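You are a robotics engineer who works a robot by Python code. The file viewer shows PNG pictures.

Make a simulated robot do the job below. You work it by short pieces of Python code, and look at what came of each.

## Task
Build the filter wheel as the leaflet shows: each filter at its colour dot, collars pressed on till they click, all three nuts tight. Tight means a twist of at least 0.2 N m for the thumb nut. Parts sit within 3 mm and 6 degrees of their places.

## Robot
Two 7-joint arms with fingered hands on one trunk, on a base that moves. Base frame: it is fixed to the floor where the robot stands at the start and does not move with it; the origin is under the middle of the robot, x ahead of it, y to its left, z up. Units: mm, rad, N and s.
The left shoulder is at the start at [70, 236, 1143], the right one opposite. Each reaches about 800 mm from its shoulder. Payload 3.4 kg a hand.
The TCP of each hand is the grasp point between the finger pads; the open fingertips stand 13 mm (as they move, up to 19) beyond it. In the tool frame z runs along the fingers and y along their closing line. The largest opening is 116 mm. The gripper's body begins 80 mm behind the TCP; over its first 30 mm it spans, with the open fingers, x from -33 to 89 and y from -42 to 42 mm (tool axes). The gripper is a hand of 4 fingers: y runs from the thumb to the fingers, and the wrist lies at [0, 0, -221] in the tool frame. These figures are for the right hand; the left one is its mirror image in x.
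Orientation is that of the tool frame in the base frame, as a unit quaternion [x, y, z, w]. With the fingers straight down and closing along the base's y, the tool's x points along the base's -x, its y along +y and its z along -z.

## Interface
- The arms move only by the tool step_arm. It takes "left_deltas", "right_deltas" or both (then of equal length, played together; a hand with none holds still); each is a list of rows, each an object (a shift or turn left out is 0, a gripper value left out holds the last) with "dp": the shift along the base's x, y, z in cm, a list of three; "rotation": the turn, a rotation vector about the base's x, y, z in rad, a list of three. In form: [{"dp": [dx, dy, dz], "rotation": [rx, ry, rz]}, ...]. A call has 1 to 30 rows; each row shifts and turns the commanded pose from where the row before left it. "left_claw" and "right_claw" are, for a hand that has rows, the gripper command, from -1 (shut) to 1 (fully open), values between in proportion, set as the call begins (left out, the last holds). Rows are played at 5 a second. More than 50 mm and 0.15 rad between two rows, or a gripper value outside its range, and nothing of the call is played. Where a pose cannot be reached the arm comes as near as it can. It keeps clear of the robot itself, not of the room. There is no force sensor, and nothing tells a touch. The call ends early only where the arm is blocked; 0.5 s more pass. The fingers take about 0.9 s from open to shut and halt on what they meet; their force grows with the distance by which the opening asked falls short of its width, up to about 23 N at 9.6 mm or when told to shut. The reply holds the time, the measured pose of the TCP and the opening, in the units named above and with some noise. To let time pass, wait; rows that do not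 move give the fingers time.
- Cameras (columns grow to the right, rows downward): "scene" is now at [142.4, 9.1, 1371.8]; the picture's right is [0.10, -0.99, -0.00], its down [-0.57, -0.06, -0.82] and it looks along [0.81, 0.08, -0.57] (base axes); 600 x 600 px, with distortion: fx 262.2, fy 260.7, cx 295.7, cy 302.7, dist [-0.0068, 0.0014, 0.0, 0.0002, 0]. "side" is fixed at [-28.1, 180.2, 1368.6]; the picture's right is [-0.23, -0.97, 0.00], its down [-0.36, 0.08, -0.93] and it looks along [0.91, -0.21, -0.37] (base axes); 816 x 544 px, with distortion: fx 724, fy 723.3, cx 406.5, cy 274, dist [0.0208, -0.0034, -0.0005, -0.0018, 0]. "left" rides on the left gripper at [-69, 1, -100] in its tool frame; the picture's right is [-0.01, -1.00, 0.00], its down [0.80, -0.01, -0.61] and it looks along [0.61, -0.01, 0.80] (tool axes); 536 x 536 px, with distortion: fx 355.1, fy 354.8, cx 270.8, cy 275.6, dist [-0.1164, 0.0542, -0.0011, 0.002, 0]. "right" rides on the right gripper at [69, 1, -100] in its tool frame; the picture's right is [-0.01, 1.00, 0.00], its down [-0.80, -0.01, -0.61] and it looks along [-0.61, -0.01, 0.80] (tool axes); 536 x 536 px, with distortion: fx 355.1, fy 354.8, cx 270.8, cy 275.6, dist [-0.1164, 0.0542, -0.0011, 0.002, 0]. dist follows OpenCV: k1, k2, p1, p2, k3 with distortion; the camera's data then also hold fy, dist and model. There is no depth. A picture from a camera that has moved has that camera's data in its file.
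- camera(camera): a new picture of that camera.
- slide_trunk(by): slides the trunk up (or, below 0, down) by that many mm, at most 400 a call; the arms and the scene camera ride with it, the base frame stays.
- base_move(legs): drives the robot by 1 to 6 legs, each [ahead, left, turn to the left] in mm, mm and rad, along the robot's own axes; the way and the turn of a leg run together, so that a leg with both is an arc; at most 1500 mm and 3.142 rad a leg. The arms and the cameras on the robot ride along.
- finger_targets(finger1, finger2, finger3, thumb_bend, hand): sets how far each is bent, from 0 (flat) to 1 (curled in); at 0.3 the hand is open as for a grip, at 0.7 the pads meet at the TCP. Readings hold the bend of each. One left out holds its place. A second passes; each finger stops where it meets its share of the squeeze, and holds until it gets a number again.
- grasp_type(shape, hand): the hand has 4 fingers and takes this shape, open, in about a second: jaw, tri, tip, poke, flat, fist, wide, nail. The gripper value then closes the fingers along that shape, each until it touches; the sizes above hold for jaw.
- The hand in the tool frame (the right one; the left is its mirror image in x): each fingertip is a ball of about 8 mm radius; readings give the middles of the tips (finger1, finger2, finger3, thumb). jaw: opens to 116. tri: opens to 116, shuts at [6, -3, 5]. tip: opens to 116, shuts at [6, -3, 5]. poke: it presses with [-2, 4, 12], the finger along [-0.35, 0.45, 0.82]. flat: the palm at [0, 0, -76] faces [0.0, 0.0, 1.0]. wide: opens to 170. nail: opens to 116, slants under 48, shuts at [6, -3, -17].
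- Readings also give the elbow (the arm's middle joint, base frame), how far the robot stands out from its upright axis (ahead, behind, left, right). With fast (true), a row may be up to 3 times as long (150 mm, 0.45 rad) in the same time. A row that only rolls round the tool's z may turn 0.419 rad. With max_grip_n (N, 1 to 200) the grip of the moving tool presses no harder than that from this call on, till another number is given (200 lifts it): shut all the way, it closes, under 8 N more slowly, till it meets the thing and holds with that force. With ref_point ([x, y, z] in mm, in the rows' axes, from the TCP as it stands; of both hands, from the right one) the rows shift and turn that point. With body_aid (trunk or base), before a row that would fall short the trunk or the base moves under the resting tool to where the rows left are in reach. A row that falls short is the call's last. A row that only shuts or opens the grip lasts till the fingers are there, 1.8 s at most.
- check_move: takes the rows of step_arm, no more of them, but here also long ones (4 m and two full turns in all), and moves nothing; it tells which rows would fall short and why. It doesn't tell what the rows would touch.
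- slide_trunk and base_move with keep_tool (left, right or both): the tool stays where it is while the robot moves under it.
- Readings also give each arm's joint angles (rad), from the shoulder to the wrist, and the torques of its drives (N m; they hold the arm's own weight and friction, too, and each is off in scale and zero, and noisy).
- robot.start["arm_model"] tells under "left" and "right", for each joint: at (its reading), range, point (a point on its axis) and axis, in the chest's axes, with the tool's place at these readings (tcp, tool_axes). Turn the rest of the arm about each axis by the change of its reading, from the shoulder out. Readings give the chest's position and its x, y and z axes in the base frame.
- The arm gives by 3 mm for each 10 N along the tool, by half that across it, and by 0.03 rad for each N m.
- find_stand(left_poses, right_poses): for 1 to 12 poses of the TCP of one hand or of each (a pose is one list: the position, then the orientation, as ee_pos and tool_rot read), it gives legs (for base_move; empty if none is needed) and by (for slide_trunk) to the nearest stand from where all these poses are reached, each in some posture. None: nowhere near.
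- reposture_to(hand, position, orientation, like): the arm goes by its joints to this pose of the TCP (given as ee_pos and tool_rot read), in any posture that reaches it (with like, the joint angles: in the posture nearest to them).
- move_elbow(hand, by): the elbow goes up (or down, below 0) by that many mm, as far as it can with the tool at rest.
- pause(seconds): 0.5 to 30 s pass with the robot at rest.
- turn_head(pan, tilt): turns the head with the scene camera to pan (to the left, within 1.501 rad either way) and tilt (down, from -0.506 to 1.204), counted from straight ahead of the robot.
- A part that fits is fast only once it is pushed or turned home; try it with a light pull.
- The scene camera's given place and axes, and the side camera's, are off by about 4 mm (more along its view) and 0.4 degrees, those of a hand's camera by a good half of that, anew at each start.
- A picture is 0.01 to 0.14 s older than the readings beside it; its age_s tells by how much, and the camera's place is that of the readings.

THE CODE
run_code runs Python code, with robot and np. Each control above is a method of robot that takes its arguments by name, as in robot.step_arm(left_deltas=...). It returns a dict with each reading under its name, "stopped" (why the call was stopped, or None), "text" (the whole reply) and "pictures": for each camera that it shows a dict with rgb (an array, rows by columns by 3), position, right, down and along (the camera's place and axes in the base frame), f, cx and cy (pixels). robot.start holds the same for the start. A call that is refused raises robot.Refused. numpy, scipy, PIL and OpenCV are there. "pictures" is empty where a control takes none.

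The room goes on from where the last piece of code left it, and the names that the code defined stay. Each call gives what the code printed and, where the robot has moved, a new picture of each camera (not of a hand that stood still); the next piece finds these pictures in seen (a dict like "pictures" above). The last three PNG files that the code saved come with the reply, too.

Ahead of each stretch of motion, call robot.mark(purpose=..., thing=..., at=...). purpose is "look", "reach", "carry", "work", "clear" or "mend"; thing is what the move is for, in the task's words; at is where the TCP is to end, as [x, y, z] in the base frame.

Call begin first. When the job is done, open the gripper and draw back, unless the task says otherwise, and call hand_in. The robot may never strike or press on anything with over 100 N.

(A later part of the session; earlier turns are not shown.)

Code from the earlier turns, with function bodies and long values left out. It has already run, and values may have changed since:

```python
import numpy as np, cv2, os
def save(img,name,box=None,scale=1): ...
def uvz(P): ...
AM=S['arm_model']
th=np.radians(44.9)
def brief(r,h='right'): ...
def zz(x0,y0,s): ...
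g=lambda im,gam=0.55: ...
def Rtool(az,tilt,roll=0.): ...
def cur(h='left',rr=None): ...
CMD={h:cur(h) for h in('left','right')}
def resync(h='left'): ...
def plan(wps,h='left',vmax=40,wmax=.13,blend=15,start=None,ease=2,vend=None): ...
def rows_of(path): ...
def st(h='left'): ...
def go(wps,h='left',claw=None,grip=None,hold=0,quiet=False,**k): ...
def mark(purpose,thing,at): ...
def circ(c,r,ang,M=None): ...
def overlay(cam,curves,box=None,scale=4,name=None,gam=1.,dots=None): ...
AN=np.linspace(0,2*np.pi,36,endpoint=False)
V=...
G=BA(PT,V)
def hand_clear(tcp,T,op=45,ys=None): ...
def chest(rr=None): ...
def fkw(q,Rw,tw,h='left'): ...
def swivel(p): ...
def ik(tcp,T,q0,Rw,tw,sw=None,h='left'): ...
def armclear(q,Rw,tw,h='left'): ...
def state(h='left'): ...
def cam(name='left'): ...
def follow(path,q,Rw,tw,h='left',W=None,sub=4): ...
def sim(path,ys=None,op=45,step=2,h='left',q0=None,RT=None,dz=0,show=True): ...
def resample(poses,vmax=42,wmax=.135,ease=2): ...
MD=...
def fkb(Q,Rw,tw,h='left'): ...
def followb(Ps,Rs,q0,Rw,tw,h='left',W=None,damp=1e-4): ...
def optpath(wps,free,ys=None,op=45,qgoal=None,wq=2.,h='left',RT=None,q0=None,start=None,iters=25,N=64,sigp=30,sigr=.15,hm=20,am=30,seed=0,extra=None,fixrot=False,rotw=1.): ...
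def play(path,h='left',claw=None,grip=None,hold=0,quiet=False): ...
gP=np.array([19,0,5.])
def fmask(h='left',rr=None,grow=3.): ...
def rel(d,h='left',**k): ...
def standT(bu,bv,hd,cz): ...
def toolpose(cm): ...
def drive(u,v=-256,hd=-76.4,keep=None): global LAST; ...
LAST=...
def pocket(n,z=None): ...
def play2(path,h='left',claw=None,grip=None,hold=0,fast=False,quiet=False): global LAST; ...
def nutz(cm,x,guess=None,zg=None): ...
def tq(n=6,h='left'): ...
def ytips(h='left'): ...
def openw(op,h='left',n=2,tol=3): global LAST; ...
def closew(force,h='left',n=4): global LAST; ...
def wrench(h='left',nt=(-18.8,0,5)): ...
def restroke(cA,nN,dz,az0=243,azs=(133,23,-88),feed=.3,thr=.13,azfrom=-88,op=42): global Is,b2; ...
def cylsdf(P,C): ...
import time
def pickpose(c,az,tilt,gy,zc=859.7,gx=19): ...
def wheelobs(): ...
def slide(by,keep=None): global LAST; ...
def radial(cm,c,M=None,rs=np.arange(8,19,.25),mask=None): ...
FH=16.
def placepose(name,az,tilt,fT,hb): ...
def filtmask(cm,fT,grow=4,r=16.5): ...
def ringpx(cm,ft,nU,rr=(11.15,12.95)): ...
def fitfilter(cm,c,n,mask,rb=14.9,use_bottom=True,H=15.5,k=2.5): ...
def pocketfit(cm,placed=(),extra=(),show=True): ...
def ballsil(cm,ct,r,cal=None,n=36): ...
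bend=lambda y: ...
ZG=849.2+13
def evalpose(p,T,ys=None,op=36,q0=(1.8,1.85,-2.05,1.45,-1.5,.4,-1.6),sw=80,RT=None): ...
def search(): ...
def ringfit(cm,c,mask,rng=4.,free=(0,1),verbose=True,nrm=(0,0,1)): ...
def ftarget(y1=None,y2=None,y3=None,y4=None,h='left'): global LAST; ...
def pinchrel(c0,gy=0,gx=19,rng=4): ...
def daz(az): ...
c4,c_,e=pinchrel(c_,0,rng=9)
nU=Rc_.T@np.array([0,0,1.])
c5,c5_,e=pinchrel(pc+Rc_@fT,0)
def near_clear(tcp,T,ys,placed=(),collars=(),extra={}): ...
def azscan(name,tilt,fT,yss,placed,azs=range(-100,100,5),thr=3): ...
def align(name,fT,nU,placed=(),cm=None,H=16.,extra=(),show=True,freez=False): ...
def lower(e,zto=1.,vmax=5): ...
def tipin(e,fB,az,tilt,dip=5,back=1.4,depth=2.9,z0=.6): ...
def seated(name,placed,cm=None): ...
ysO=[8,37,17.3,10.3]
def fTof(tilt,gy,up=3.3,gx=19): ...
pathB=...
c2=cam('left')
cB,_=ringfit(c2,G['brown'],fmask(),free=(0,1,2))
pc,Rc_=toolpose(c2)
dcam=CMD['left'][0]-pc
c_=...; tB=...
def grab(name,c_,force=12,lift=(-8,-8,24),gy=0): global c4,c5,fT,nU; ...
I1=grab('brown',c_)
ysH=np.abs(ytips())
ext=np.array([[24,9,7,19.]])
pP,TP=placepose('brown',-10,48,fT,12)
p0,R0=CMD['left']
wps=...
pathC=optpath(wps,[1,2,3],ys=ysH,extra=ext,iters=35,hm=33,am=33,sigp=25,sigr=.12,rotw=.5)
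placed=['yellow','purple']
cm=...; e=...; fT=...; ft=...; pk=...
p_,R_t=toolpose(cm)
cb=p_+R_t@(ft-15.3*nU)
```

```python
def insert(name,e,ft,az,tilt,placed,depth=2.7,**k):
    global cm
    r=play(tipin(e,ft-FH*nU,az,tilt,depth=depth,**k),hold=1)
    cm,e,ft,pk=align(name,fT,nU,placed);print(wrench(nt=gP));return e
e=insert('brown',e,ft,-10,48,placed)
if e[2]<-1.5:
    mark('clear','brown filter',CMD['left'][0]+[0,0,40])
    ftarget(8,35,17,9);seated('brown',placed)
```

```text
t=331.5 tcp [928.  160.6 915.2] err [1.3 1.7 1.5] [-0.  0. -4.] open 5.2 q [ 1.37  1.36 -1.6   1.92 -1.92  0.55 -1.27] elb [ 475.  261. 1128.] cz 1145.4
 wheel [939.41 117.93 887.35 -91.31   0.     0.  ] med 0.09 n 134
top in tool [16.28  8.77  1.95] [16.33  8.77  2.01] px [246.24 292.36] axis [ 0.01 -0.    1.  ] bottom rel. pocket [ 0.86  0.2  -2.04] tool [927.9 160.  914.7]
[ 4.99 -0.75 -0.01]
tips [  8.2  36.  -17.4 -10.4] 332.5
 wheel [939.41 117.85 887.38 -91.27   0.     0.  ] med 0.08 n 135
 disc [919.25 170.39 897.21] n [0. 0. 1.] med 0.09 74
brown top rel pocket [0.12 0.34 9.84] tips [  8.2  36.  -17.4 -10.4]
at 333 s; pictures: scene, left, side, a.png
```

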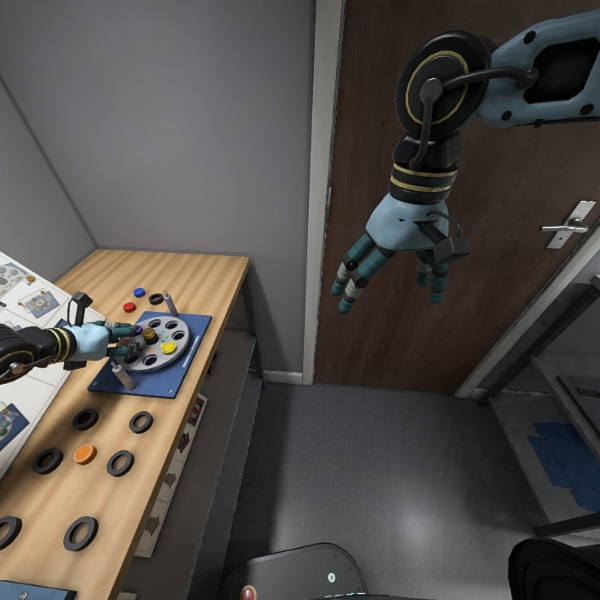

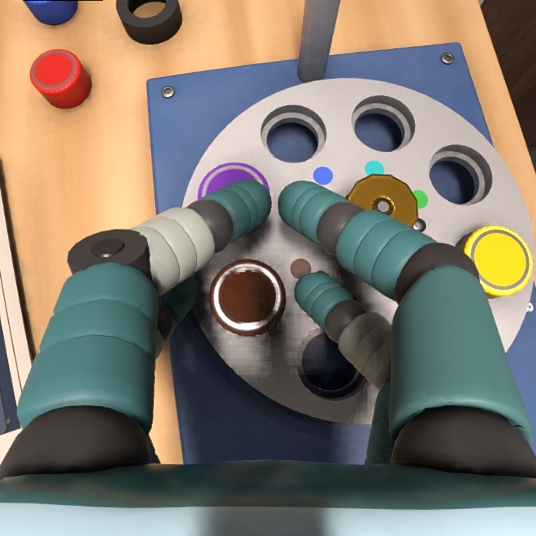

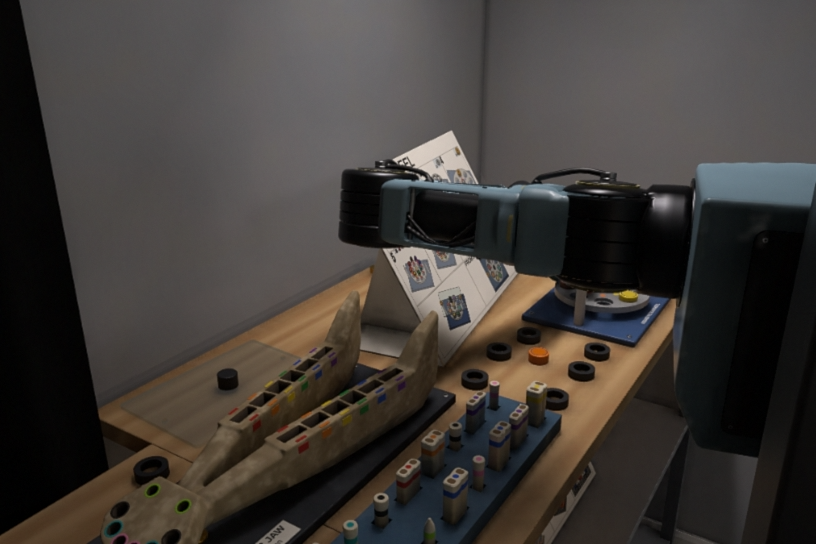

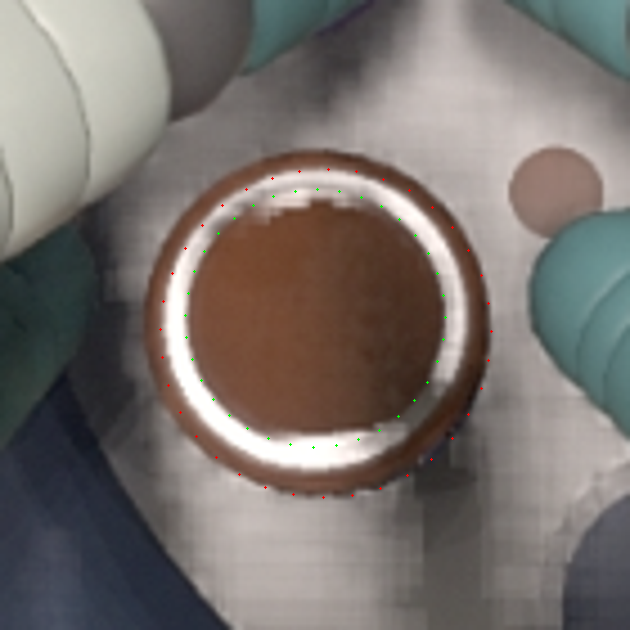

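```python
G['teal']=np.array([1037.3,536.9,865.2]);G['green']=np.array([919.9,535.8,865.2])
def rpick(c,az,tilt,yn,D=26.,zc=None):
    # wall side = finger3/thumb (-y); yn = opening of the near (room side) finger
    yw=2*D-yn;gy=(yn-yw)/2;p,T=pickpose(c,az,tilt,gy,zc=zc or ZG-.5);return p,T,[8,yn,yw,8],gy
def scanR(name,azs,tilts,yns=(11,17,26)):
    for tilt in tilts:
        row=[]
        for az in azs:
            b=max((min(hc['obs'],hc['wall']),yn,hc['obs'],hc['wall']) for yn in yns for hc in [hand_clear(*rpick(G[name],az,tilt,yn)[:2],ys=rpick(G[name],az,tilt,yn)[2])])
            if b[0]>1:
                p,T,_,_=rpick(G[name],az,tilt,b[1]);w=p-221*T[:,2];row.append((az,b[1],round(b[2]),round(b[3]),w.round().astype(int).tolist()))
        print(name,tilt,row)
scanR('teal',range(100,171,10),(30,40,50));scanR('green',range(140,176,5),(45,55,62,68))
print(AM['left']['range'],AM['right']['range'])
```

```text
teal 30 [(110, 17, 6, 2, [1062, 443, 1067]), (120, 11, 17, 9, [1073, 446, 1067]), (130, 11, 18, 9, [1088, 453, 1067]), (140, 11, 20, 8, [1102, 463, 1067]), (150, 11, 22, 7, [1113, 476, 1067]), (160, 11, 24, 2, [1123, 490, 1067])]
teal 40 [(110, 17, 13, 13, [1074, 411, 1047]), (120, 11, 17, 18, [1090, 416, 1047]), (130, 11, 17, 15, [1110, 427, 1047]), (140, 11, 19, 13, [1128, 441, 1047]), (150, 11, 22, 12, [1143, 459, 1047]), (160, 11, 24, 4, [1155, 478, 1047])]
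teal 50 [(100, 26, 6, 15, [1065, 378, 1022]), (110, 17, 15, 18, [1084, 383, 1022]), (120, 26, 16, 15, [1118, 398, 1022]), (130, 17, 17, 18, [1134, 408, 1022]), (140, 11, 19, 19, [1151, 422, 1022]), (150, 11, 22, 14, [1169, 443, 1022]), (160, 11, 24, 6, [1183, 468, 1022])]
green 45 [(150, 26, 2, 3, [1047, 463, 1035]), (155, 26, 2, 2, [1053, 474, 1035])]
green 55 [(165, 11, 1, 5, [1084, 476, 1007]), (170, 11, 7, 1, [1089, 491, 1007])]
green 62 [(160, 26, 3, 1, [1099, 471, 985]), (165, 11, 3, 6, [1100, 472, 985]), (170, 11, 8, 2, [1105, 488, 985])]
green 68 [(160, 26, 4, 2, [1110, 467, 964]), (165, 11, 3, 6, [1112, 469, 964]), (170, 11, 6, 2, [1117, 486, 964])]
[[-1.15192, 2.96706], [-0.40143, 2.56563], [-2.56563, 2.56563], [0.03491, 2.51327], [-2.86234, 2.86234], [-2.00713, 2.00713], [-3.00197, 3.00197]] [[-1.15192, 2.96706], [-0.40143, 2.56563], [-2.56563, 2.56563], [0.03491, 2.51327], [-2.86234, 2.86234], [-2.00713, 2.00713], [-3.00197, 3.00197]]
at 333 s; pictures: none, as the robot has not moved
```

```python
lim=MD['left']['lim']
def allq(p,T,RT,sw,seeds):
    out=[]
    for s in seeds:
        q,e=ik(p,T,np.array(s,float),*RT,sw)
        if e<1:
            c,pp=armclear(q,*RT)
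            if abs((swivel(pp)-sw+180)%360-180)<8 and not any(np.abs(q-o[2]).max()<.3 for o in out): out.append((round(float(np.minimum(q-lim[:,0],lim[:,1]-q).min()),2),c,q.round(2)))
    return out
seeds=[[1.5,1.2,-1.5,.9,-1,1.2,0],[.3,1.2,-1.5,.9,-1,1.2,1],[0,1.3,-2.3,.9,1,1.2,0],[1,1.3,-2.3,.9,-1,-1.2,0],[-.5,1.4,0,.9,1.5,1.2,-1],[2.5,1.5,2,.9,0,1.2,1],[2.5,1.5,-2,.9,1.5,-1.2,1],[1,1.5,1.5,.9,1.5,1.2,-1]]
pG,TG,ysG,_=rpick(G['green'],166,60,11);pT,TT,ysT,_=rpick(G['teal'],132,48,17)
t0=time.time()
for bu in (880,950,1020):
  for cz in (1100,1200):
    RT=standT(bu,-259,-76.6,cz)
    for sw in (60,20,-20,-60):
        a=allq(pG,TG,RT,sw,seeds);a=[x for x in a if x[0]>.1 and x[1]>5]
        if a: print(bu,cz,sw,[(x[0],x[1],x[2].tolist()) for x in a])
print(time.time()-t0)
```

```text
880 1100 -60 [(0.47, 34, [1.63, 0.52, 2.1, 0.93, 0.02, 1.16, 0.24])]
880 1200 -60 [(0.23, 23, [1.3, 0.66, 2.34, 0.57, 0.02, 1.24, 0.39])]
950 1100 20 [(0.47, 9, [-0.68, 2.02, -0.47, 1.13, -1.47, 1.41, 0.73]), (0.47, 9, [-0.68, 2.02, -0.48, 1.13, 1.67, -1.41, -2.42])]
950 1100 -20 [(0.17, 36, [2.08, 0.8, 2.4, 1.13, -0.81, 1.09, 0.57])]
950 1100 -60 [(0.5, 50, [1.69, 0.56, 2.06, 1.13, -0.01, 0.95, 0.2])]
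950 1200 -60 [(0.25, 44, [1.39, 0.67, 2.31, 0.86, -0.03, 0.99, 0.37])]
1020 1100 20 [(0.58, 18, [-0.33, 1.98, -0.85, 1.23, -1.56, 1.32, 0.73]), (0.58, 18, [-0.33, 1.98, -0.85, 1.23, 1.58, -1.32, -2.41]), (0.15, 18, [2.81, 1.16, 2.29, 1.23, -1.56, 1.32, 0.73])]
1020 1100 -20 [(0.22, 46, [-0.94, 2.26, -0.89, 1.23, -0.91, 0.96, 0.59]), (0.22, 46, [-0.94, 2.26, -0.89, 1.23, 2.23, -0.96, -2.55]), (0.31, 46, [2.21, 0.88, 2.25, 1.23, -0.91, 0.96, 0.59])]
1020 1100 -60 [(0.54, 60, [1.72, 0.65, 2.03, 1.23, -0.04, 0.79, 0.15])]
1020 1200 -60 [(0.25, 56, [1.42, 0.75, 2.31, 0.98, -0.09, 0.82, 0.34])]
34.88406682014465
at 333 s; pictures: none, as the robot has not moved
```

```python
P3=['yellow','purple','brown']
def azwin(name,tilt,fT,yss,placed,thr=3,collars=(),gx=19):
    o_=[]
    for az in range(-180,180,5):
        p,T=placepose(name,az,tilt,fT,-3);c=min(near_clear(p,T,ys,placed,collars) for ys in yss)
        if c[0]>thr and hand_clear(p,T,ys=yss[-1])['obs']>thr: o_.append(f'{az}:{c[0]:.0f}')
    return ' '.join(o_)
for tilt in (55,62):
    for pl in (P3,P3+['teal']): print('green',tilt,len(pl),azwin('green',tilt,fTof(tilt,-13),[[5,7,33,5],[8,12,38,8]],pl))
for tilt in (35,42,50):
    for pl in (P3,P3+['green']): print('teal',tilt,len(pl),azwin('teal',tilt,fTof(tilt,-8),[[5,12,28,5],[8,17,34,8]],pl))
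```

```text
green 55 3 -180:12 -175:11 -170:7 25:4 30:4 125:4 130:6 135:8 140:11 145:13 150:15 155:16 160:18 165:17 170:15 175:13
green 55 4 25:4 30:4
green 62 3 -180:12 -175:9 25:4 125:4 130:6 135:8 140:11 145:13 150:15 155:16 160:18 165:17 170:15 175:13
green 62 4 25:4
teal 35 3 -165:9 -160:12 -155:16 -150:16 -145:14 -140:10 -135:6 -25:7 -20:8 -15:8 -10:7 -5:7 0:8 5:9 10:8 15:4 75:4 80:8 85:11 90:9 95:8 100:7 105:7 110:5
teal 35 4 -165:9 -160:12 -155:14 -150:14 -145:14 -140:10 -135:6 -10:4 -5:5 0:6 5:7 10:8 15:4 75:4 80:7 85:6 90:4 95:4
teal 42 3 -160:7 -155:10 -150:11 -145:9 -140:5 -40:7 -35:9 -30:10 -25:10 -20:11 -15:10 -10:10 -5:10 0:10 5:9 10:5 75:6 80:9 85:11 90:11 95:11 100:10 105:8 110:7 115:5
teal 42 4 -160:7 -155:10 -150:11 -145:9 -140:5 -5:3 0:4 5:5 10:5 75:6 80:6 85:4
teal 50 3 -155:5 -150:7 -145:5 -140:4 -50:4 -45:6 -40:7 -35:9 -30:12 -25:14 -20:13 -15:12 -10:12 -5:10 0:7 5:5 70:4 75:7 80:10 85:11 90:12 95:13 100:12 105:11 110:10 115:7 120:3
teal 50 4 -155:5 -150:7 -145:5 -140:4 70:4 75:5 80:4
at 333 s; pictures: none, as the robot has not moved
```

```python
seedB=[[1.6,.5,2.05,1.1,0,1,.2],[1.3,0,1.8,1.9,0,1.,.8]]
pGp,TGp=placepose('green',176,60,fTof(60,-13),0);pTp,TTp=placepose('teal',208,38,fTof(38,-8),0)
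def bestB(p,T,RT,sws=(-30,-55,-80,-105,-130)):
    a=[(min(x[0],x[1]/120),sw,x[1],x[2].tolist()) for sw in sws for x in allq(p,T,RT,sw,seedB[1:]) if x[2][2]>0]
    return max(a) if a else None
for bu,bv,cz in ((950,-259,1150),(950,-259,1250),(950,-400,1100),(950,-400,1200),(1000,-400,1150),(950,-500,1130)):
    RT=standT(bu,bv,-76.6,cz);print(bu,bv,cz,'green',bestB(pGp,TGp,RT),'\n     teal',bestB(pTp,TTp,RT))
sc=cam('scene');save(g(sc.rgb,.7),'a.png',scale=1.7)
```

```text
950 -259 1150 green None 
     teal None
950 -259 1250 green None 
     teal (0.06, -55, 91, [1.87, -0.34, 2.5, 2.39, 1.12, 0.85, 0.37])
950 -400 1100 green (0.06, -30, 102, [2.39, -0.13, 2.5, 2.36, -0.33, 0.95, 0.94]) 
     teal (0.39, -30, 108, [2.45, 0.06, 2.16, 2.12, 0.1, 1.08, 0.74])
950 -400 1200 green (0.1, -55, 89, [1.82, -0.31, 2.43, 2.19, 0.3, 0.78, 0.59]) 
     teal (0.4, -55, 108, [1.91, 0.01, 2.17, 2.05, 0.68, 1.0, 0.4])
1000 -400 1150 green (0.11, -55, 48, [1.96, -0.26, 2.35, 2.4, 0.17, 0.64, 0.53]) 
     teal (0.34, -30, 108, [2.38, 0.23, 2.14, 2.18, 0.07, 0.85, 0.7])
950 -500 1130 green (0.31, -55, 102, [1.93, -0.09, 2.18, 2.0, 0.06, 0.89, 0.45]) 
     teal (0.6, -55, 108, [1.97, 0.21, 1.97, 1.69, 0.48, 1.25, 0.39])
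at 335 s; pictures: a.png
```

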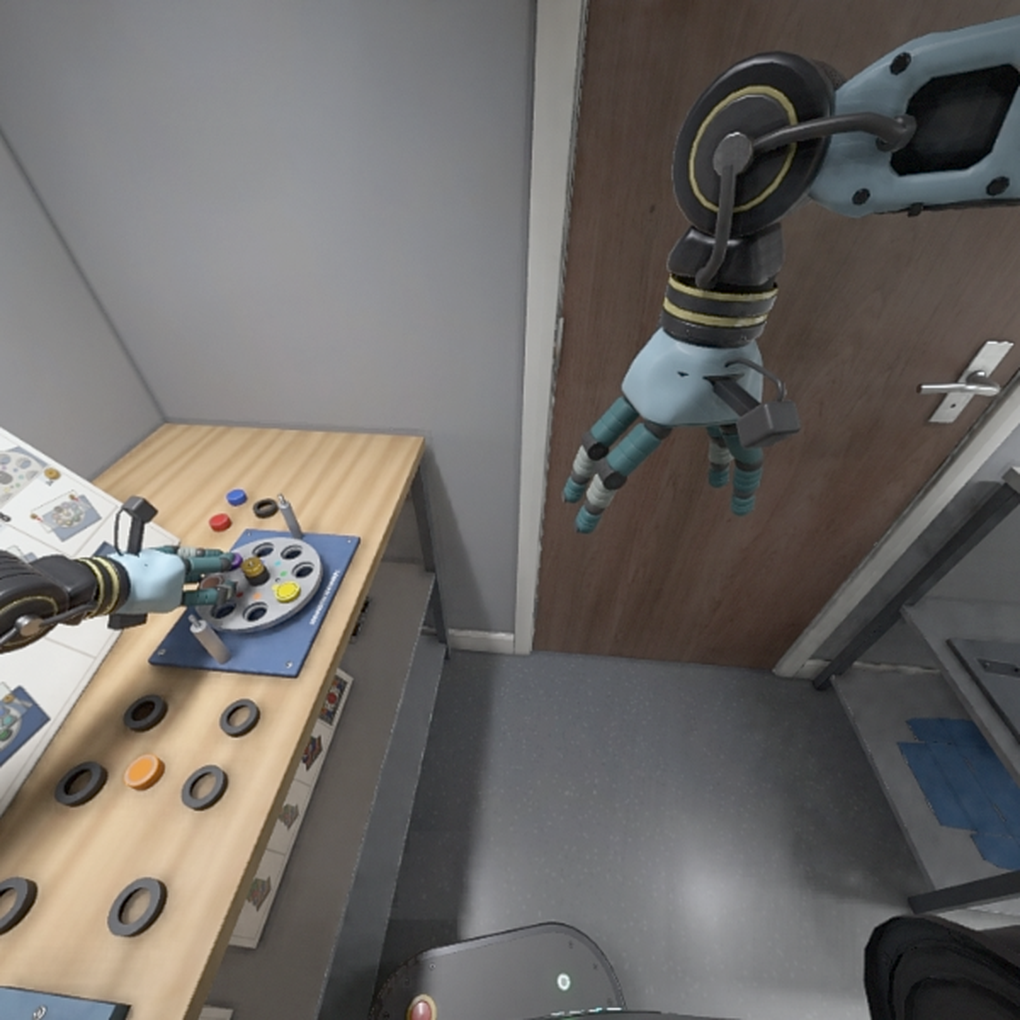

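```python
Zs=zz(0,0,1.7)
for n,(x_,y_) in {'other leg foot':(818,688),'door right bottom':(773,669),'door left bottom':(533,650),'frame left':(522,655),'baseboard':(480,652),'bench leg':(446,659),'base front L':(553,923),'base front':(400,965)}.items():
    print(n,sc.onz(Zs(x_,y_),0).round(), sc.onz(Zs(x_,y_),250).round() if 'base front' in n else '')
def onu(cm,uv,u): d=cm.ray(uv);p=cm.pose()[1];return p+d*(u-p[0])/d[0]
print('handle',onu(sc,Zs(920,388),1330).round(),onu(sc,Zs(985,385),1385).round())
print('other top corner',sc.onz(Zs(1008,470),850).round())
print(cur('right'),uvz(LAST['right_elbow']),LAST['stands out'])
print(MD.keys())
```

```text
other leg foot [ 1324. -1190.     0.] 
door right bottom [ 1380. -1071.     0.] 
door left bottom [1388. -283.    0.] 
frame left [1367. -247.    0.] 
baseboard [1366. -105.    0.] 
bench leg [1332.    5.    0.] 
base front L [ 702. -349.    0.] [ 680. -329.  250.]
base front [608. -21.   0.] [603. -62. 250.]
handle [1330. -889. 1014.] [ 1385. -1041.   999.]
other top corner [ 1340. -1156.   850.]
(array([ 870.63, -346.24, 1123.4 ]), array([[-0.97, -0.24, -0.  ],
       [-0.24,  0.97, -0.  ],
       [ 0.  , -0.  , -1.  ]])) [ 679.49 -584.94 1368.8 ] [601.0, 263.0, 562.0, 447.0]
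dict_keys(['left', 'right'])
at 335 s; pictures: none, as the robot has not moved
```

```python
BU=925;Rw,tw=chest();bnow=uvz([*LAST['robot x, y, heading'][:2],0]);print(bnow,np.degrees(LAST['robot x, y, heading'][2]-th))
RTg=standT(BU,-259,-76.6,1105)
TS=Rtool(160,58);pS=np.array([1060,505,965.])
for sw in (-45,-60,-75):
    print(sw,allq(pG,TG,RTg,sw,seedB[:1]),allq(pS,TS,RTg,sw,seedB[:1]),allq(pT,TT,RTg,sw,seedB[:1]))
print(hand_clear(pS,TS,ys=[8,11,41,8]))
# high staging, to be reached by sliding the trunk down
UP=190.
pH=np.array([1085,470,1110.]);qH=allq(pH,TS,RTg,-60,seedB[:1]);print(qH,hand_clear(pH,TS,ys=ysO))
qa=np.array(LAST['left_joint angles']);qb=qH[0][2]
RTu=(Rw,np.r_[tw[:2],1105+UP]);ta=fkw(qa,*RTu)[0];tb=fkw(qb,*RTu)[0]
for s in np.linspace(0,1,9):
    t,R_,p,a=fkw(qa+(qb-qa)*s,*RTu);d=(tb-ta)/np.linalg.norm(tb-ta);dev=np.linalg.norm((t-ta)-np.clip((t-ta)@d,0,np.linalg.norm(tb-ta))*d)
    print(round(s,2),t.round(),'dev',round(dev),'elbow',p[3].round(),'wrist',p[5].round())
```

```text
[ 443.03 -259.09    0.  ] -76.58456607073452
-45 [(0.34, 42, array([ 1.79,  0.62,  2.23,  1.06, -0.3 ,  1.04,  0.37]))] [(0.38, 96, array([ 1.88,  0.39,  2.19,  0.91, -0.21,  1.32,  0.25]))] [(0.4, 74, array([ 1.95,  0.35,  2.16,  1.41, -0.1 ,  0.5 , -0.08]))]
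-60 [(0.48, 45, array([1.66, 0.54, 2.08, 1.06, 0.  , 1.02, 0.22]))] [(0.57, 96, array([1.77, 0.33, 1.99, 0.91, 0.06, 1.31, 0.14]))] [(0.55, 74, array([ 1.79,  0.26,  2.02,  1.41,  0.39,  0.52, -0.41]))]
-75 [(0.63, 47, array([1.51, 0.48, 1.93, 1.06, 0.31, 1.04, 0.08]))] [(0.67, 96, array([1.65, 0.29, 1.8 , 0.91, 0.32, 1.33, 0.03]))] [(0.59, 74, array([ 1.62,  0.19,  1.86,  1.41,  0.81,  0.61, -0.66]))]
{'obs': np.float64(64.72887273725802), 'wall': np.float64(26.453556605291737), 'table': np.float64(100.29883074491784), 'rw': np.float64(102.8840970954293)}
[(0.49, 78, array([ 2.02,  0.2 ,  1.85,  0.92, -0.01,  1.52, -0.03]))] {'obs': np.float64(54.86016789450465), 'wall': np.float64(68.95034168210725), 'table': np.float64(245.82047002064746), 'rw': np.float64(77.8840970954293)}
0.0 [ 926.  159. 1066.] dev 0 elbow [ 474.  260. 1277.] wrist [ 764.  188. 1214.]
0.12 [ 997.  134. 1298.] dev 239 elbow [ 514.  255. 1292.] wrist [ 797.  185. 1379.]
0.25 [ 953.  101. 1529.] dev 440 elbow [ 545.  246. 1310.] wrist [ 751.  192. 1529.]
0.38 [ 810.   94. 1708.] dev 567 elbow [ 570.  234. 1329.] wrist [ 656.  228. 1622.]
0.5 [ 616.  139. 1791.] dev 593 elbow [ 591.  220. 1347.] wrist [ 562.  293. 1641.]
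0.62 [ 441.  240. 1759.] dev 537 elbow [ 610.  204. 1362.] wrist [ 517.  373. 1598.]
0.75 [ 363.  370. 1628.] dev 417 elbow [ 630.  183. 1375.] wrist [ 547.  437. 1523.]
0.88 [ 423.  468. 1451.] dev 232 elbow [ 650.  157. 1388.] wrist [ 644.  455. 1453.]
1.0 [ 598.  469. 1298.] dev 0 elbow [ 669.  122. 1402.] wrist [ 775.  408. 1416.]
at 335 s; pictures: none, as the robot has not moved
```

```python
TH=Rtool(145,55);pH=np.array([1105,320,1080.])
for sw in (-45,-60,-75,-90): print(sw,allq(pH,TH,RTg,sw,seedB[:1]))
print(hand_clear(pH,TH,ys=ysO))
ah=np.array([np.cos(np.radians(13.4)),np.sin(np.radians(13.4)),0]);lf=np.array([-ah[1],ah[0],0])
resync('right');pr,Rr=CMD['right']
for d in (-150*ah-60*lf+[0,0,-30],-150*ah-100*lf):
    tuck=plan([(pr+d,Rr)],h='right');c=robot.check_move(right_deltas=rows_of(tuck));print(c['text'][:600])
```

```text
-45 [(0.01, 85, array([ 2.44, -0.39,  2.25,  1.81, -0.22,  1.16,  0.15]))]
-60 []
-75 []
-90 []
{'obs': np.float64(115.53659995522115), 'wall': np.float64(226.40438456501113), 'table': np.float64(217.3279063627781), 'rw': np.float64(85.70677416251351)}
every row is in reach
right fingertips at the last pose, as now bent (base frame): [[490.0, -588.0, 1089.0], [523.0, -607.0, 1089.0], [454.0, -720.0, 1089.0], [421.0, -700.0, 1089.0]]
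every row is in reach
right fingertips at the last pose, as now bent (base frame): [[469.0, -621.0, 1119.0], [501.0, -641.0, 1119.0], [432.0, -754.0, 1119.0], [400.0, -734.0, 1119.0]]
at 338 s; pictures: scene, side
```

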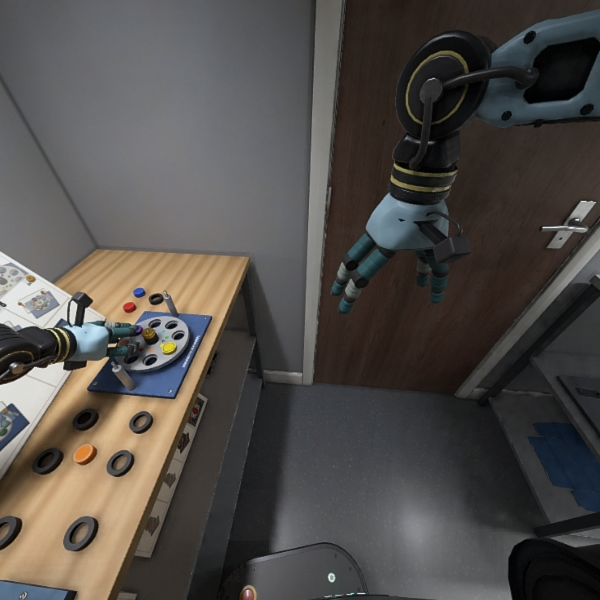

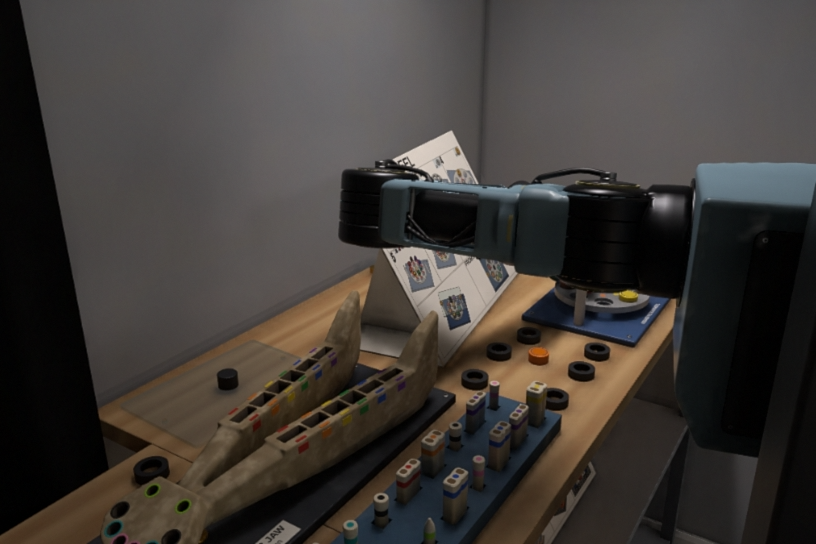

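```python
CZ=1145.
RTg=standT(BU,-259,-76.6,CZ);shift=RTg[1]-tw;shift[2]=0;print(shift)
for sw in (-60,-75): print(sw,allq(pG,TG,RTg,sw,seedB[:1]),allq(pT,TT,RTg,sw,seedB[:1]))
TH=Rtool(155,68);pH=np.array([1040,455,1215.])
qH=allq(pH,TH,RTg,-62,seedB[:1]);print(qH,hand_clear(pH,TH,ys=ysO))
p0,R0=CMD['left'];RT=chest();qa=np.array(LAST['left_joint angles'])
lift=plan([(p0+[0,0,45],R0)],vmax=30);Ql,_=follow(lift,qa,*RT);qa2=Ql[-1];off=p0-fkw(qa,*RT)[0]
def swing(mid,qb,n=40):
    S=np.linspace(0,1,n)[:,None];Q=(1-S)**2*qa2+2*S*(1-S)*((qa2+qb)/2+mid)+S**2*qb
    t,R_,P,A_=fkb(Q,*RT,'left');return t+off,np.array([np.linalg.svd(m)[0]@np.linalg.svd(m)[2] for m in R_])
for m1 in (0,-.6,-1.2):
    P_,R_=swing(np.array([m1,0,0,0,0,0,0]),qH[0][2]);Q,E,PP=followb(P_[None],R_[None],qa2,*RT)
    print(m1,Q[0,-1].round(2),'len',np.linalg.norm(np.diff(P_,axis=0),axis=1).sum().round(),'zmax',P_[:,2].max().round(),'elbow zmin',PP[0,:,3,2].min().round(),'sw',round(swivel(PP[0,-1])))
```

```text
[481.     0.57   0.  ]
-60 [(0.39, 43, array([ 1.55,  0.58,  2.17,  0.97, -0.  ,  1.02,  0.29]))] [(0.48, 74, array([ 1.71,  0.29,  2.09,  1.36,  0.35,  0.49, -0.32]))]
-75 [(0.55, 45, array([1.42, 0.52, 2.01, 0.97, 0.3 , 1.04, 0.15]))] [(0.62, 74, array([ 1.55,  0.22,  1.93,  1.36,  0.79,  0.57, -0.58]))]
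[(0.41, 113, array([ 2.11,  0.01,  1.76,  1.25, -0.17,  1.29, -0.12]))] {'obs': np.float64(81.83312317428827), 'wall': np.float64(89.42645252413416), 'table': np.float64(345.90729213431473), 'rw': np.float64(113.2906176227134)}
0 [ 1.47  0.17  0.91  1.25  0.88  1.5  -0.69] len 1763.0 zmax 1644.0 elbow zmin 1132.0 sw -126
-0.6 [ 1.34  0.29  0.72  1.25  1.12  1.63 -0.77] len 1591.0 zmax 1608.0 elbow zmin 1086.0 sw -142
-1.2 [ 1.2   0.48  0.47  1.25  1.42  1.83 -0.83] len 1432.0 zmax 1551.0 elbow zmin 1052.0 sw -163
at 338 s; pictures: none, as the robot has not moved
```

```python
P_,R_=swing(np.zeros(7),qH[0][2],60)
full=[(p0,R0),(p0+[0,0,20],R0)]+list(zip(P_,R_));full[-1]=(pH-shift,TH)
sw_path=resample(full,vmax=78,wmax=.24,ease=3);print(len(sw_path),[p.round().tolist() for p,_ in sw_path[:4]])
q=sim(sw_path,ys=ysO,step=2)
c=robot.check_move(left_deltas=rows_of(sw_path)[:30]);print(c['text'][:400])
ysG=[8,11,41,8]
ent=plan([(np.array([1075,490,1090.]),Rtool(158,62)),(pS,TS),(pG+[55,-8,32],TG),(pG,TG)],start=(pH,TH),blend=25)
q2=sim(ent,ys=ysG,q0=q,RT=RTg,step=2)
```

```text
27 [[927.0, 159.0, 914.0], [927.0, 159.0, 933.0], [935.0, 155.0, 976.0], [958.0, 139.0, 1040.0]]
0 [927. 159. 914.] e 0.0 [ 1.37  1.36 -1.6   1.93 -1.92  0.55 -1.27] sw 85 arm 74 {'obs': 12, 'wall': 352, 'table': 55}
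2 [935. 155. 976.] e 0.2 [ 1.46  1.37 -1.53  1.95 -1.81  0.67 -1.29] sw 89 arm 96 {'obs': 49, 'wall': 356, 'table': 116}
4 [ 974.  119. 1113.] e 0.4 [ 1.6   1.28 -1.39  1.9  -1.67  0.69 -1.2 ] sw 96 arm 105 {'obs': 149, 'wall': 372, 'table': 240}
6 [ 970.   76. 1260.] e 0.4 [ 1.74  1.2  -1.24  1.85 -1.49  0.7  -1.12] sw 104 arm 109 {'obs': 279, 'wall': 386, 'table': 372}
8 [ 919.   37. 1400.] e 0.4 [ 1.86  1.14 -1.07  1.79 -1.27  0.69 -1.06] sw 113 arm 119 {'obs': 338, 'wall': 394, 'table': 495}
10 [ 825.   13. 1519.] e 0.4 [ 1.94  1.12 -0.88  1.73 -1.    0.68 -1.04] sw 127 arm 129 {'obs': 379, 'wall': 387, 'table': 567}
12 [ 697.   15. 1604.] e 0.4 [ 1.94  1.11 -0.64  1.67 -0.68  0.69 -1.06] sw 148 arm 133 {'obs': 394, 'wall': 363, 'table': 605}
14 [ 554.   53. 1643.] e 0.5 [ 1.85  1.11 -0.32  1.61 -0.32  0.74 -1.11] sw 173 arm 128 {'obs': 386, 'wall': 319, 'table': 612}
16 [ 423.  129. 1627.] e 0.6 [ 1.67  1.05  0.06  1.54 -0.    0.85 -1.11] sw -167 arm 112 {'obs': 354, 'wall': 261, 'table': 589}
18 [ 340.  236. 1557.] e 0.7 [ 1.53  0.89  0.41  1.47  0.23  0.99 -1.04] sw -151 arm 100 {'obs': 298, 'wall': 200, 'table': 544}
20 [ 331.  347. 1453.] e 0.6 [ 1.48  0.68  0.65  1.4   0.43  1.14 -0.94] sw -140 arm 109 {'obs': 231, 'wall': 154, 'table': 490}
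22 [ 396.  427. 1341.] e 0.6 [ 1.47  0.46  0.8   1.33  0.62  1.29 -0.83] sw -132 arm 121 {'obs': 178, 'wall': 111, 'table': 437}
24 [ 503.  458. 1245.] e 0.4 [ 1.48  0.25  0.9   1.27  0.79  1.43 -0.72] sw -126 arm 131 {'obs': 111, 'wall': 90, 'table': 373}
26 [ 559.  454. 1215.] e 0.0 [ 1.49  0.15  0.93  1.24  0.85  1.5  -0.68] sw -124 arm 141 {'obs': 87, 'wall': 96, 'table': 346}
every row is in reach
left fingertips at the last pose, as now bent (base frame): [[969.0, 112.0, 1231.0], [947.0, 89.0, 1195.0], [997.0, 107.0, 1195.0], [986.0, 117.0, 1231.0]]
0 [1040.  455. 1215.] e 0.0 [ 1.49  0.15  0.93  1.24  0.85  1.5  -0.68] sw -124 arm 110 {'obs': 79, 'wall': 82, 'table': 346}
2 [1052.  467. 1171.] e 0.1 [ 1.45  0.18  0.98  1.17  0.89  1.54 -0.57] sw -123 arm 99 {'obs': 49, 'wall': 69, 'table': 303}
4 [1071.  487. 1101.] e 0.1 [ 1.4   0.24  1.07  1.    0.96  1.58 -0.39] sw -122 arm 83 {'obs': 47, 'wall': 47, 'table': 234}
6 [1068.  497. 1028.] e 0.1 [ 1.31  0.27  1.17  0.95  1.03  1.56 -0.26] sw -121 arm 89 {'obs': 51, 'wall': 35, 'table': 162}
8 [1048.  506.  960.] e 0.1 [ 1.21  0.32  1.26  0.9   1.1   1.51 -0.16] sw -120 arm 91 {'obs': 61, 'wall': 25, 'table': 96}
10 [984. 513. 923.] e 0.1 [ 1.1   0.38  1.35  0.94  1.13  1.44 -0.13] sw -122 arm 65 {'obs': 41, 'wall': 15, 'table': 57}
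12 [923. 521. 888.] e 0.1 [ 0.99  0.43  1.44  0.98  1.18  1.33 -0.14] sw -124 arm 41 {'obs': 12, 'wall': 6, 'table': 22}
13 [911. 522. 881.] e 0.0 [ 0.97  0.44  1.46  0.98  1.19  1.3  -0.15] sw -124 arm 36 {'obs': 3, 'wall': 5, 'table': 15}
at 341 s; pictures: scene, side
```

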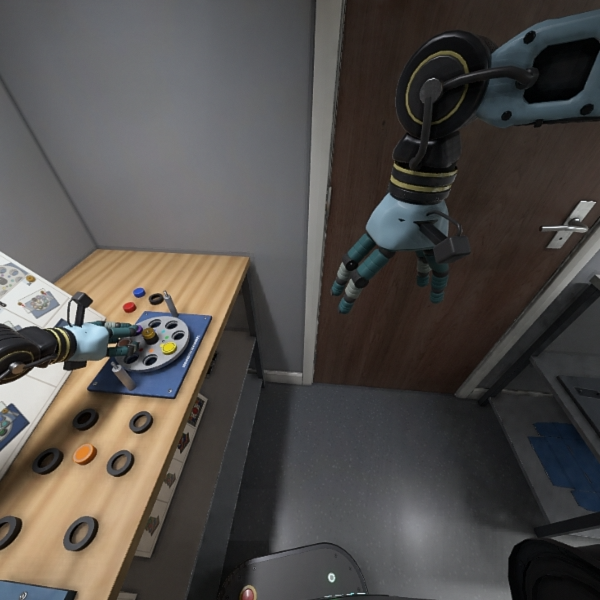

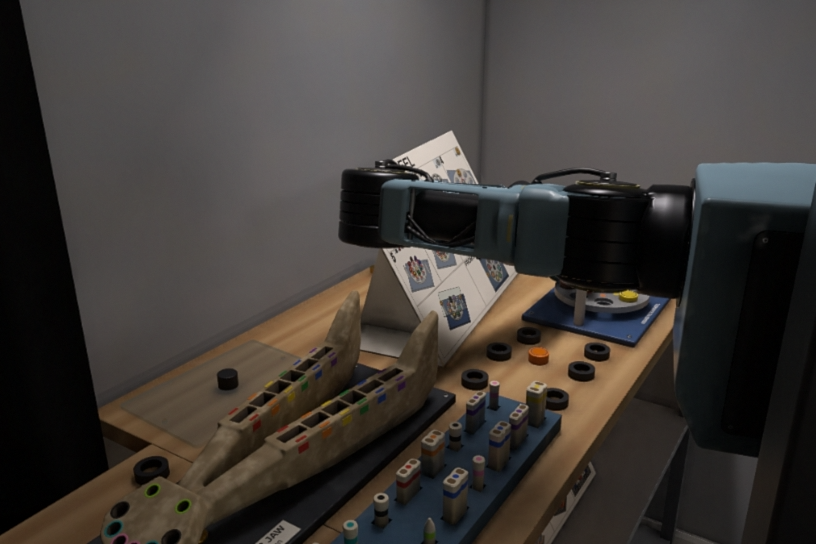

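```python
mark('look','green filter',CMD['left'][0])
LAST=robot.turn_head(pan=1.15,tilt=0.15)
sc=cam('scene');overlay(sc,[np.array([p for p,_ in sw_path[6:]])],None,1.5,'a.png',gam=.7)
```

```text
at 343 s; pictures: scene, side, a.png
```

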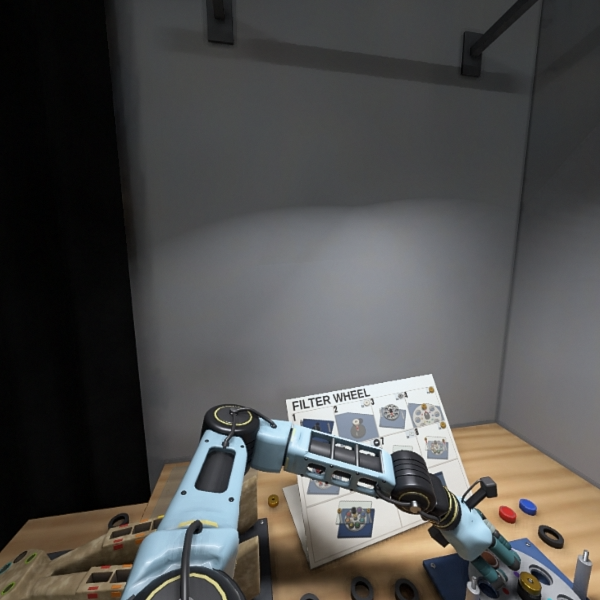

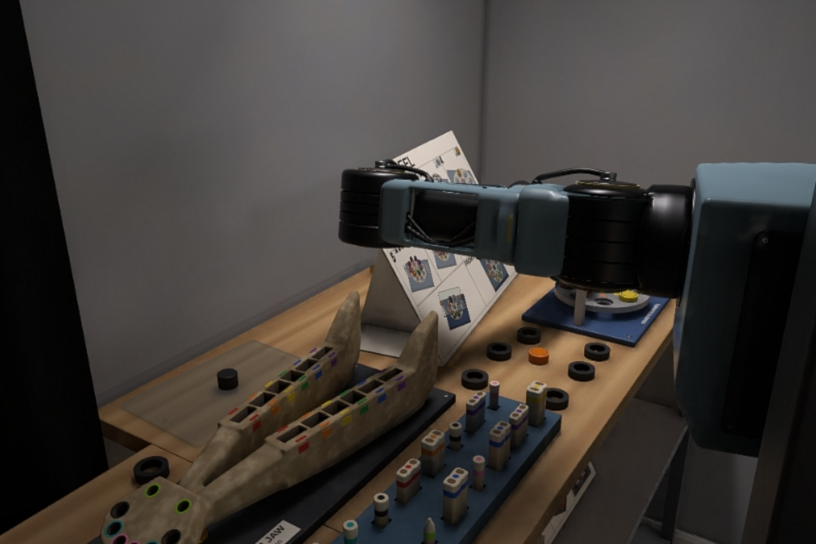

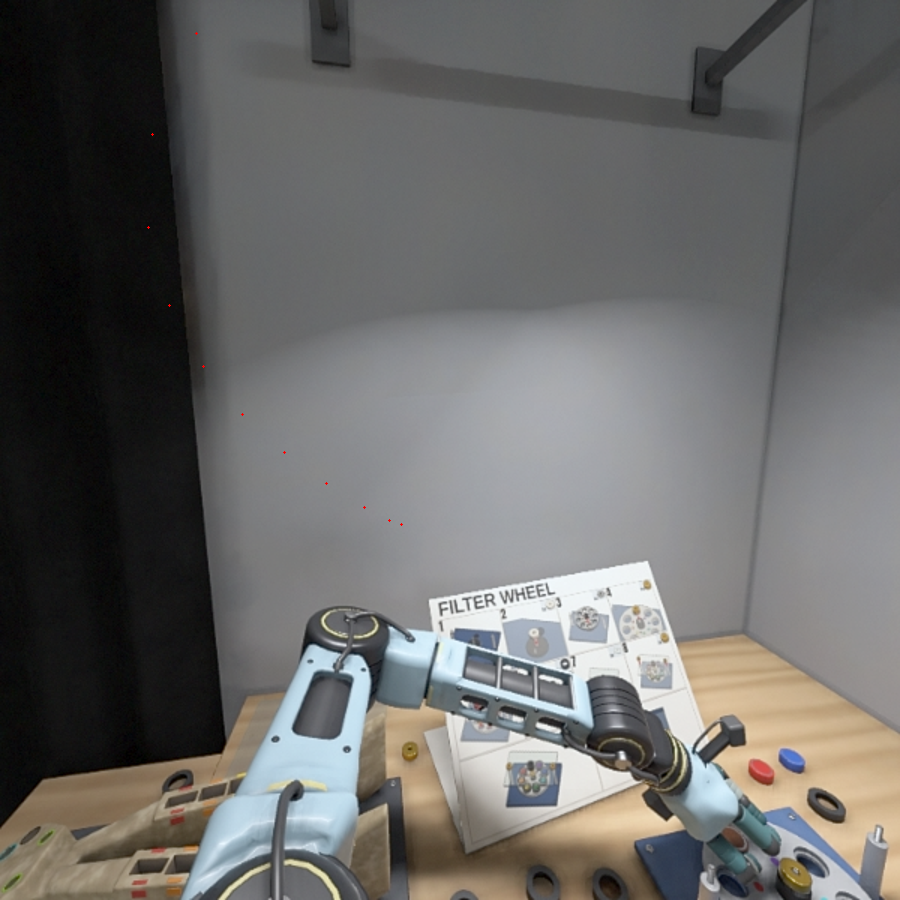

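```python
def onv(cm,uv,v): d=cm.ray(uv);p=cm.pose()[1];return p+d*(v-p[1])/d[1]
print(sc.pose()[1])
for uv in ((220,15),(220,42),(473,52),(470,75)): print(onv(sc,uv,587).round())
b=onv(sc,(473,52),587);print('arm end',onu(sc,(530,0),b[0]).round())
for x_ in (100,300,500):
    d=sc.ray((x_,0));p=sc.pose()[1];print([ (p+d*(v-p[1])/d[1]).round().tolist() for v in (0,100,200,300)])
```

```text
[ 514.99 -152.25 1414.51]
[ 474.  587. 2015.]
[ 471.  587. 1956.]
[1181.  587. 2027.]
[1177.  587. 1966.]
arm end [1181.  430. 2024.]
[[453.0, 0.0, 1536.0], [412.0, 100.0, 1616.0], [372.0, 200.0, 1696.0], [331.0, 300.0, 1777.0]]
[[547.0, 0.0, 1551.0], [568.0, 100.0, 1641.0], [589.0, 200.0, 1730.0], [610.0, 300.0, 1820.0]]
[[668.0, 0.0, 1570.0], [768.0, 100.0, 1673.0], [869.0, 200.0, 1775.0], [969.0, 300.0, 1877.0]]
at 343 s; pictures: none, as the robot has not moved
```

```python
def play_both(pl,pr_,fast=False):
    global LAST
    LAST=robot.step_arm(left_deltas=rows_of(pl),right_deltas=rows_of(pr_),**({'fast':True} if fast else {}))
    if LAST['stopped']: print('STOPPED',LAST['stopped']);resync();resync('right')
    else: CMD['left']=pl[-1];CMD['right']=pr_[-1]
    st();st('right')
n=len(sw_path);d=-150*ah-70*lf+[0,0,-20];S=np.linspace(0,1,n);S=S*S*(3-2*S)
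tuck=[(pr+d*s,Rr) for s in S]
mark('reach','green filter',pG)
play_both(sw_path,tuck,fast=True)
state();brief(LAST,'both')
```

```text
t=350.1 tcp [ 559.7  456.4 1215.1] err [0.7 2.  0.1] [-2.  5. -1.] open 3.1 q [ 1.45  0.18  0.88  1.24  0.92  1.52 -0.7 ] elb [ 696.  118. 1134.] cz 1146.0
t=350.1 tcp [ 740.5 -450.8 1103.5] err [-0.4 -1.7  0.1] [0. 0. 0.] open 115.7 q [ 0.4   1.97  0.35  2.46 -0.73  1.7   2.51] elb [ 609. -721. 1262.] cz 1146.0
swivel -128 armclear 137 fk off [ 3.9  0.8 -0.7] shoulder [ 454.  -14. 1146.] elbow [ 695.  117. 1132.]
stopped None | clock 350.1 | base uv [ 443.03 -259.09] hd -76.6 | chest z 1146.0 out [501.0, 263.0, 698.0, 558.0]
left tcp [ 559.73  456.43 1215.1 ] x [ 0.33 -0.16 -0.93] z [-0.84  0.39 -0.37] open 3.1 q [1.449, 0.18, 0.878, 1.244, 0.92, 1.522, -0.702] elbow [ 696.  118. 1134.]
right tcp [ 740.49 -450.76 1103.5 ] x [-0.97 -0.24  0.  ] z [-0. -0. -1.] open 115.7 q [0.4, 1.974, 0.353, 2.463, -0.73, 1.702, 2.512] elbow [ 609. -721. 1262.]
at 350 s; pictures: scene, right, left, side
```

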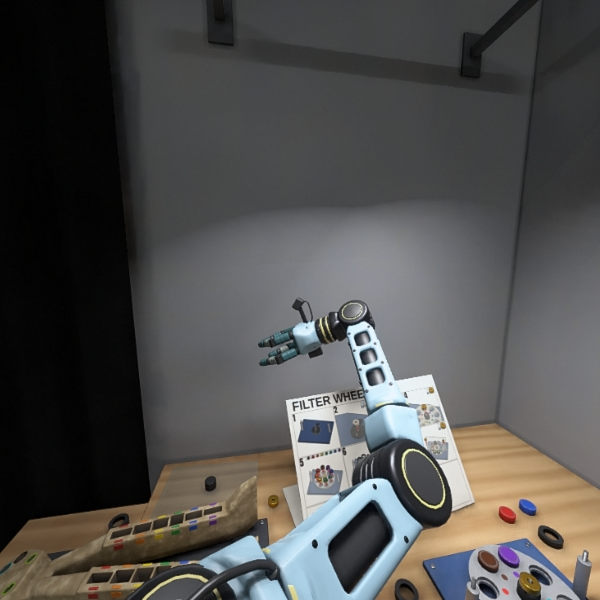

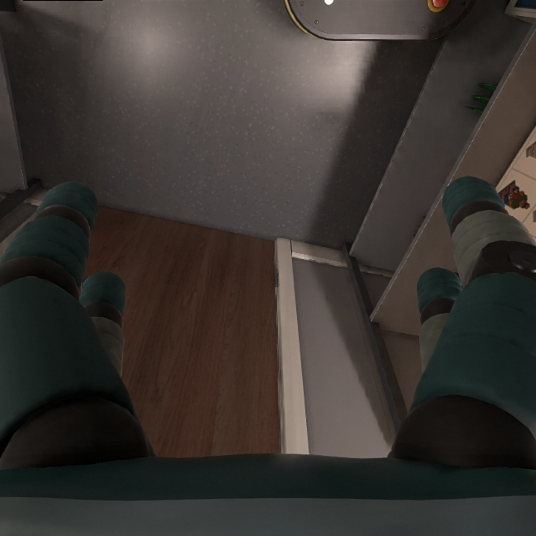

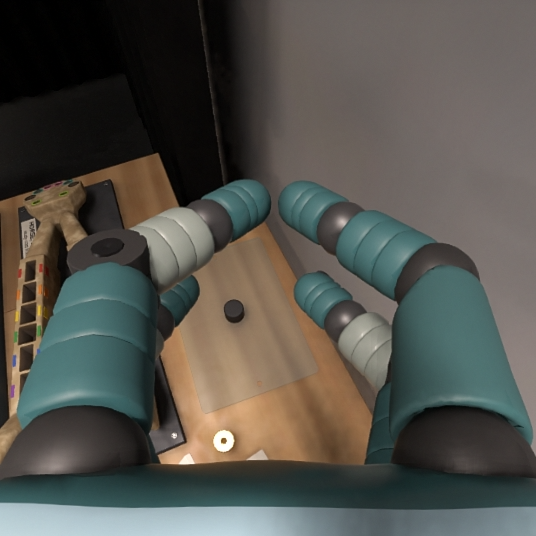

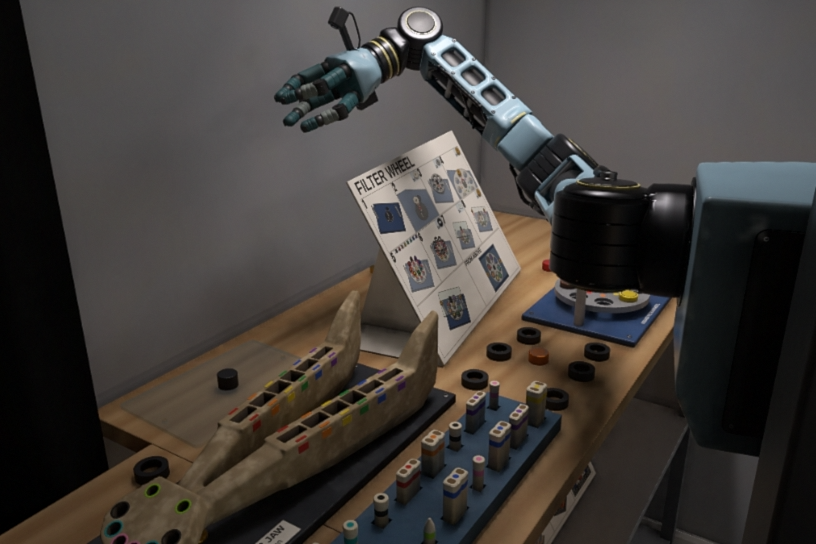

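```python
V['cov2']=cam('left');V['sc_l']=cam('scene')
drive(BU,-261,-76.6)
state();c1=cam('left');V['r1']=c1;V['sc_r']=cam('scene')
save(g(c1.rgb,.8),'a.png',scale=1.8)
```

```text
stopped stopped in leg 1: the robot was blocked (the scanner: something stands in the base's way); the commanded pose is now the measured one | clock 358.0 | base uv [ 886.81 -258.17] hd -76.4 | chest z 1146.2 out [501.0, 263.0, 698.0, 558.0]
left tcp [1004.14  459.11 1214.5 ] x [ 0.34 -0.16 -0.93] z [-0.84  0.39 -0.37] open 3.1 q [1.449, 0.18, 0.878, 1.244, 0.92, 1.522, -0.702] elbow [1140.  119. 1132.]
swivel -128 armclear 140 fk off [ 3.   0.9 -1.6] shoulder [ 900.  -12. 1146.] elbow [1141.  120. 1133.]
at 358 s; pictures: scene, right, left, side, a.png
```

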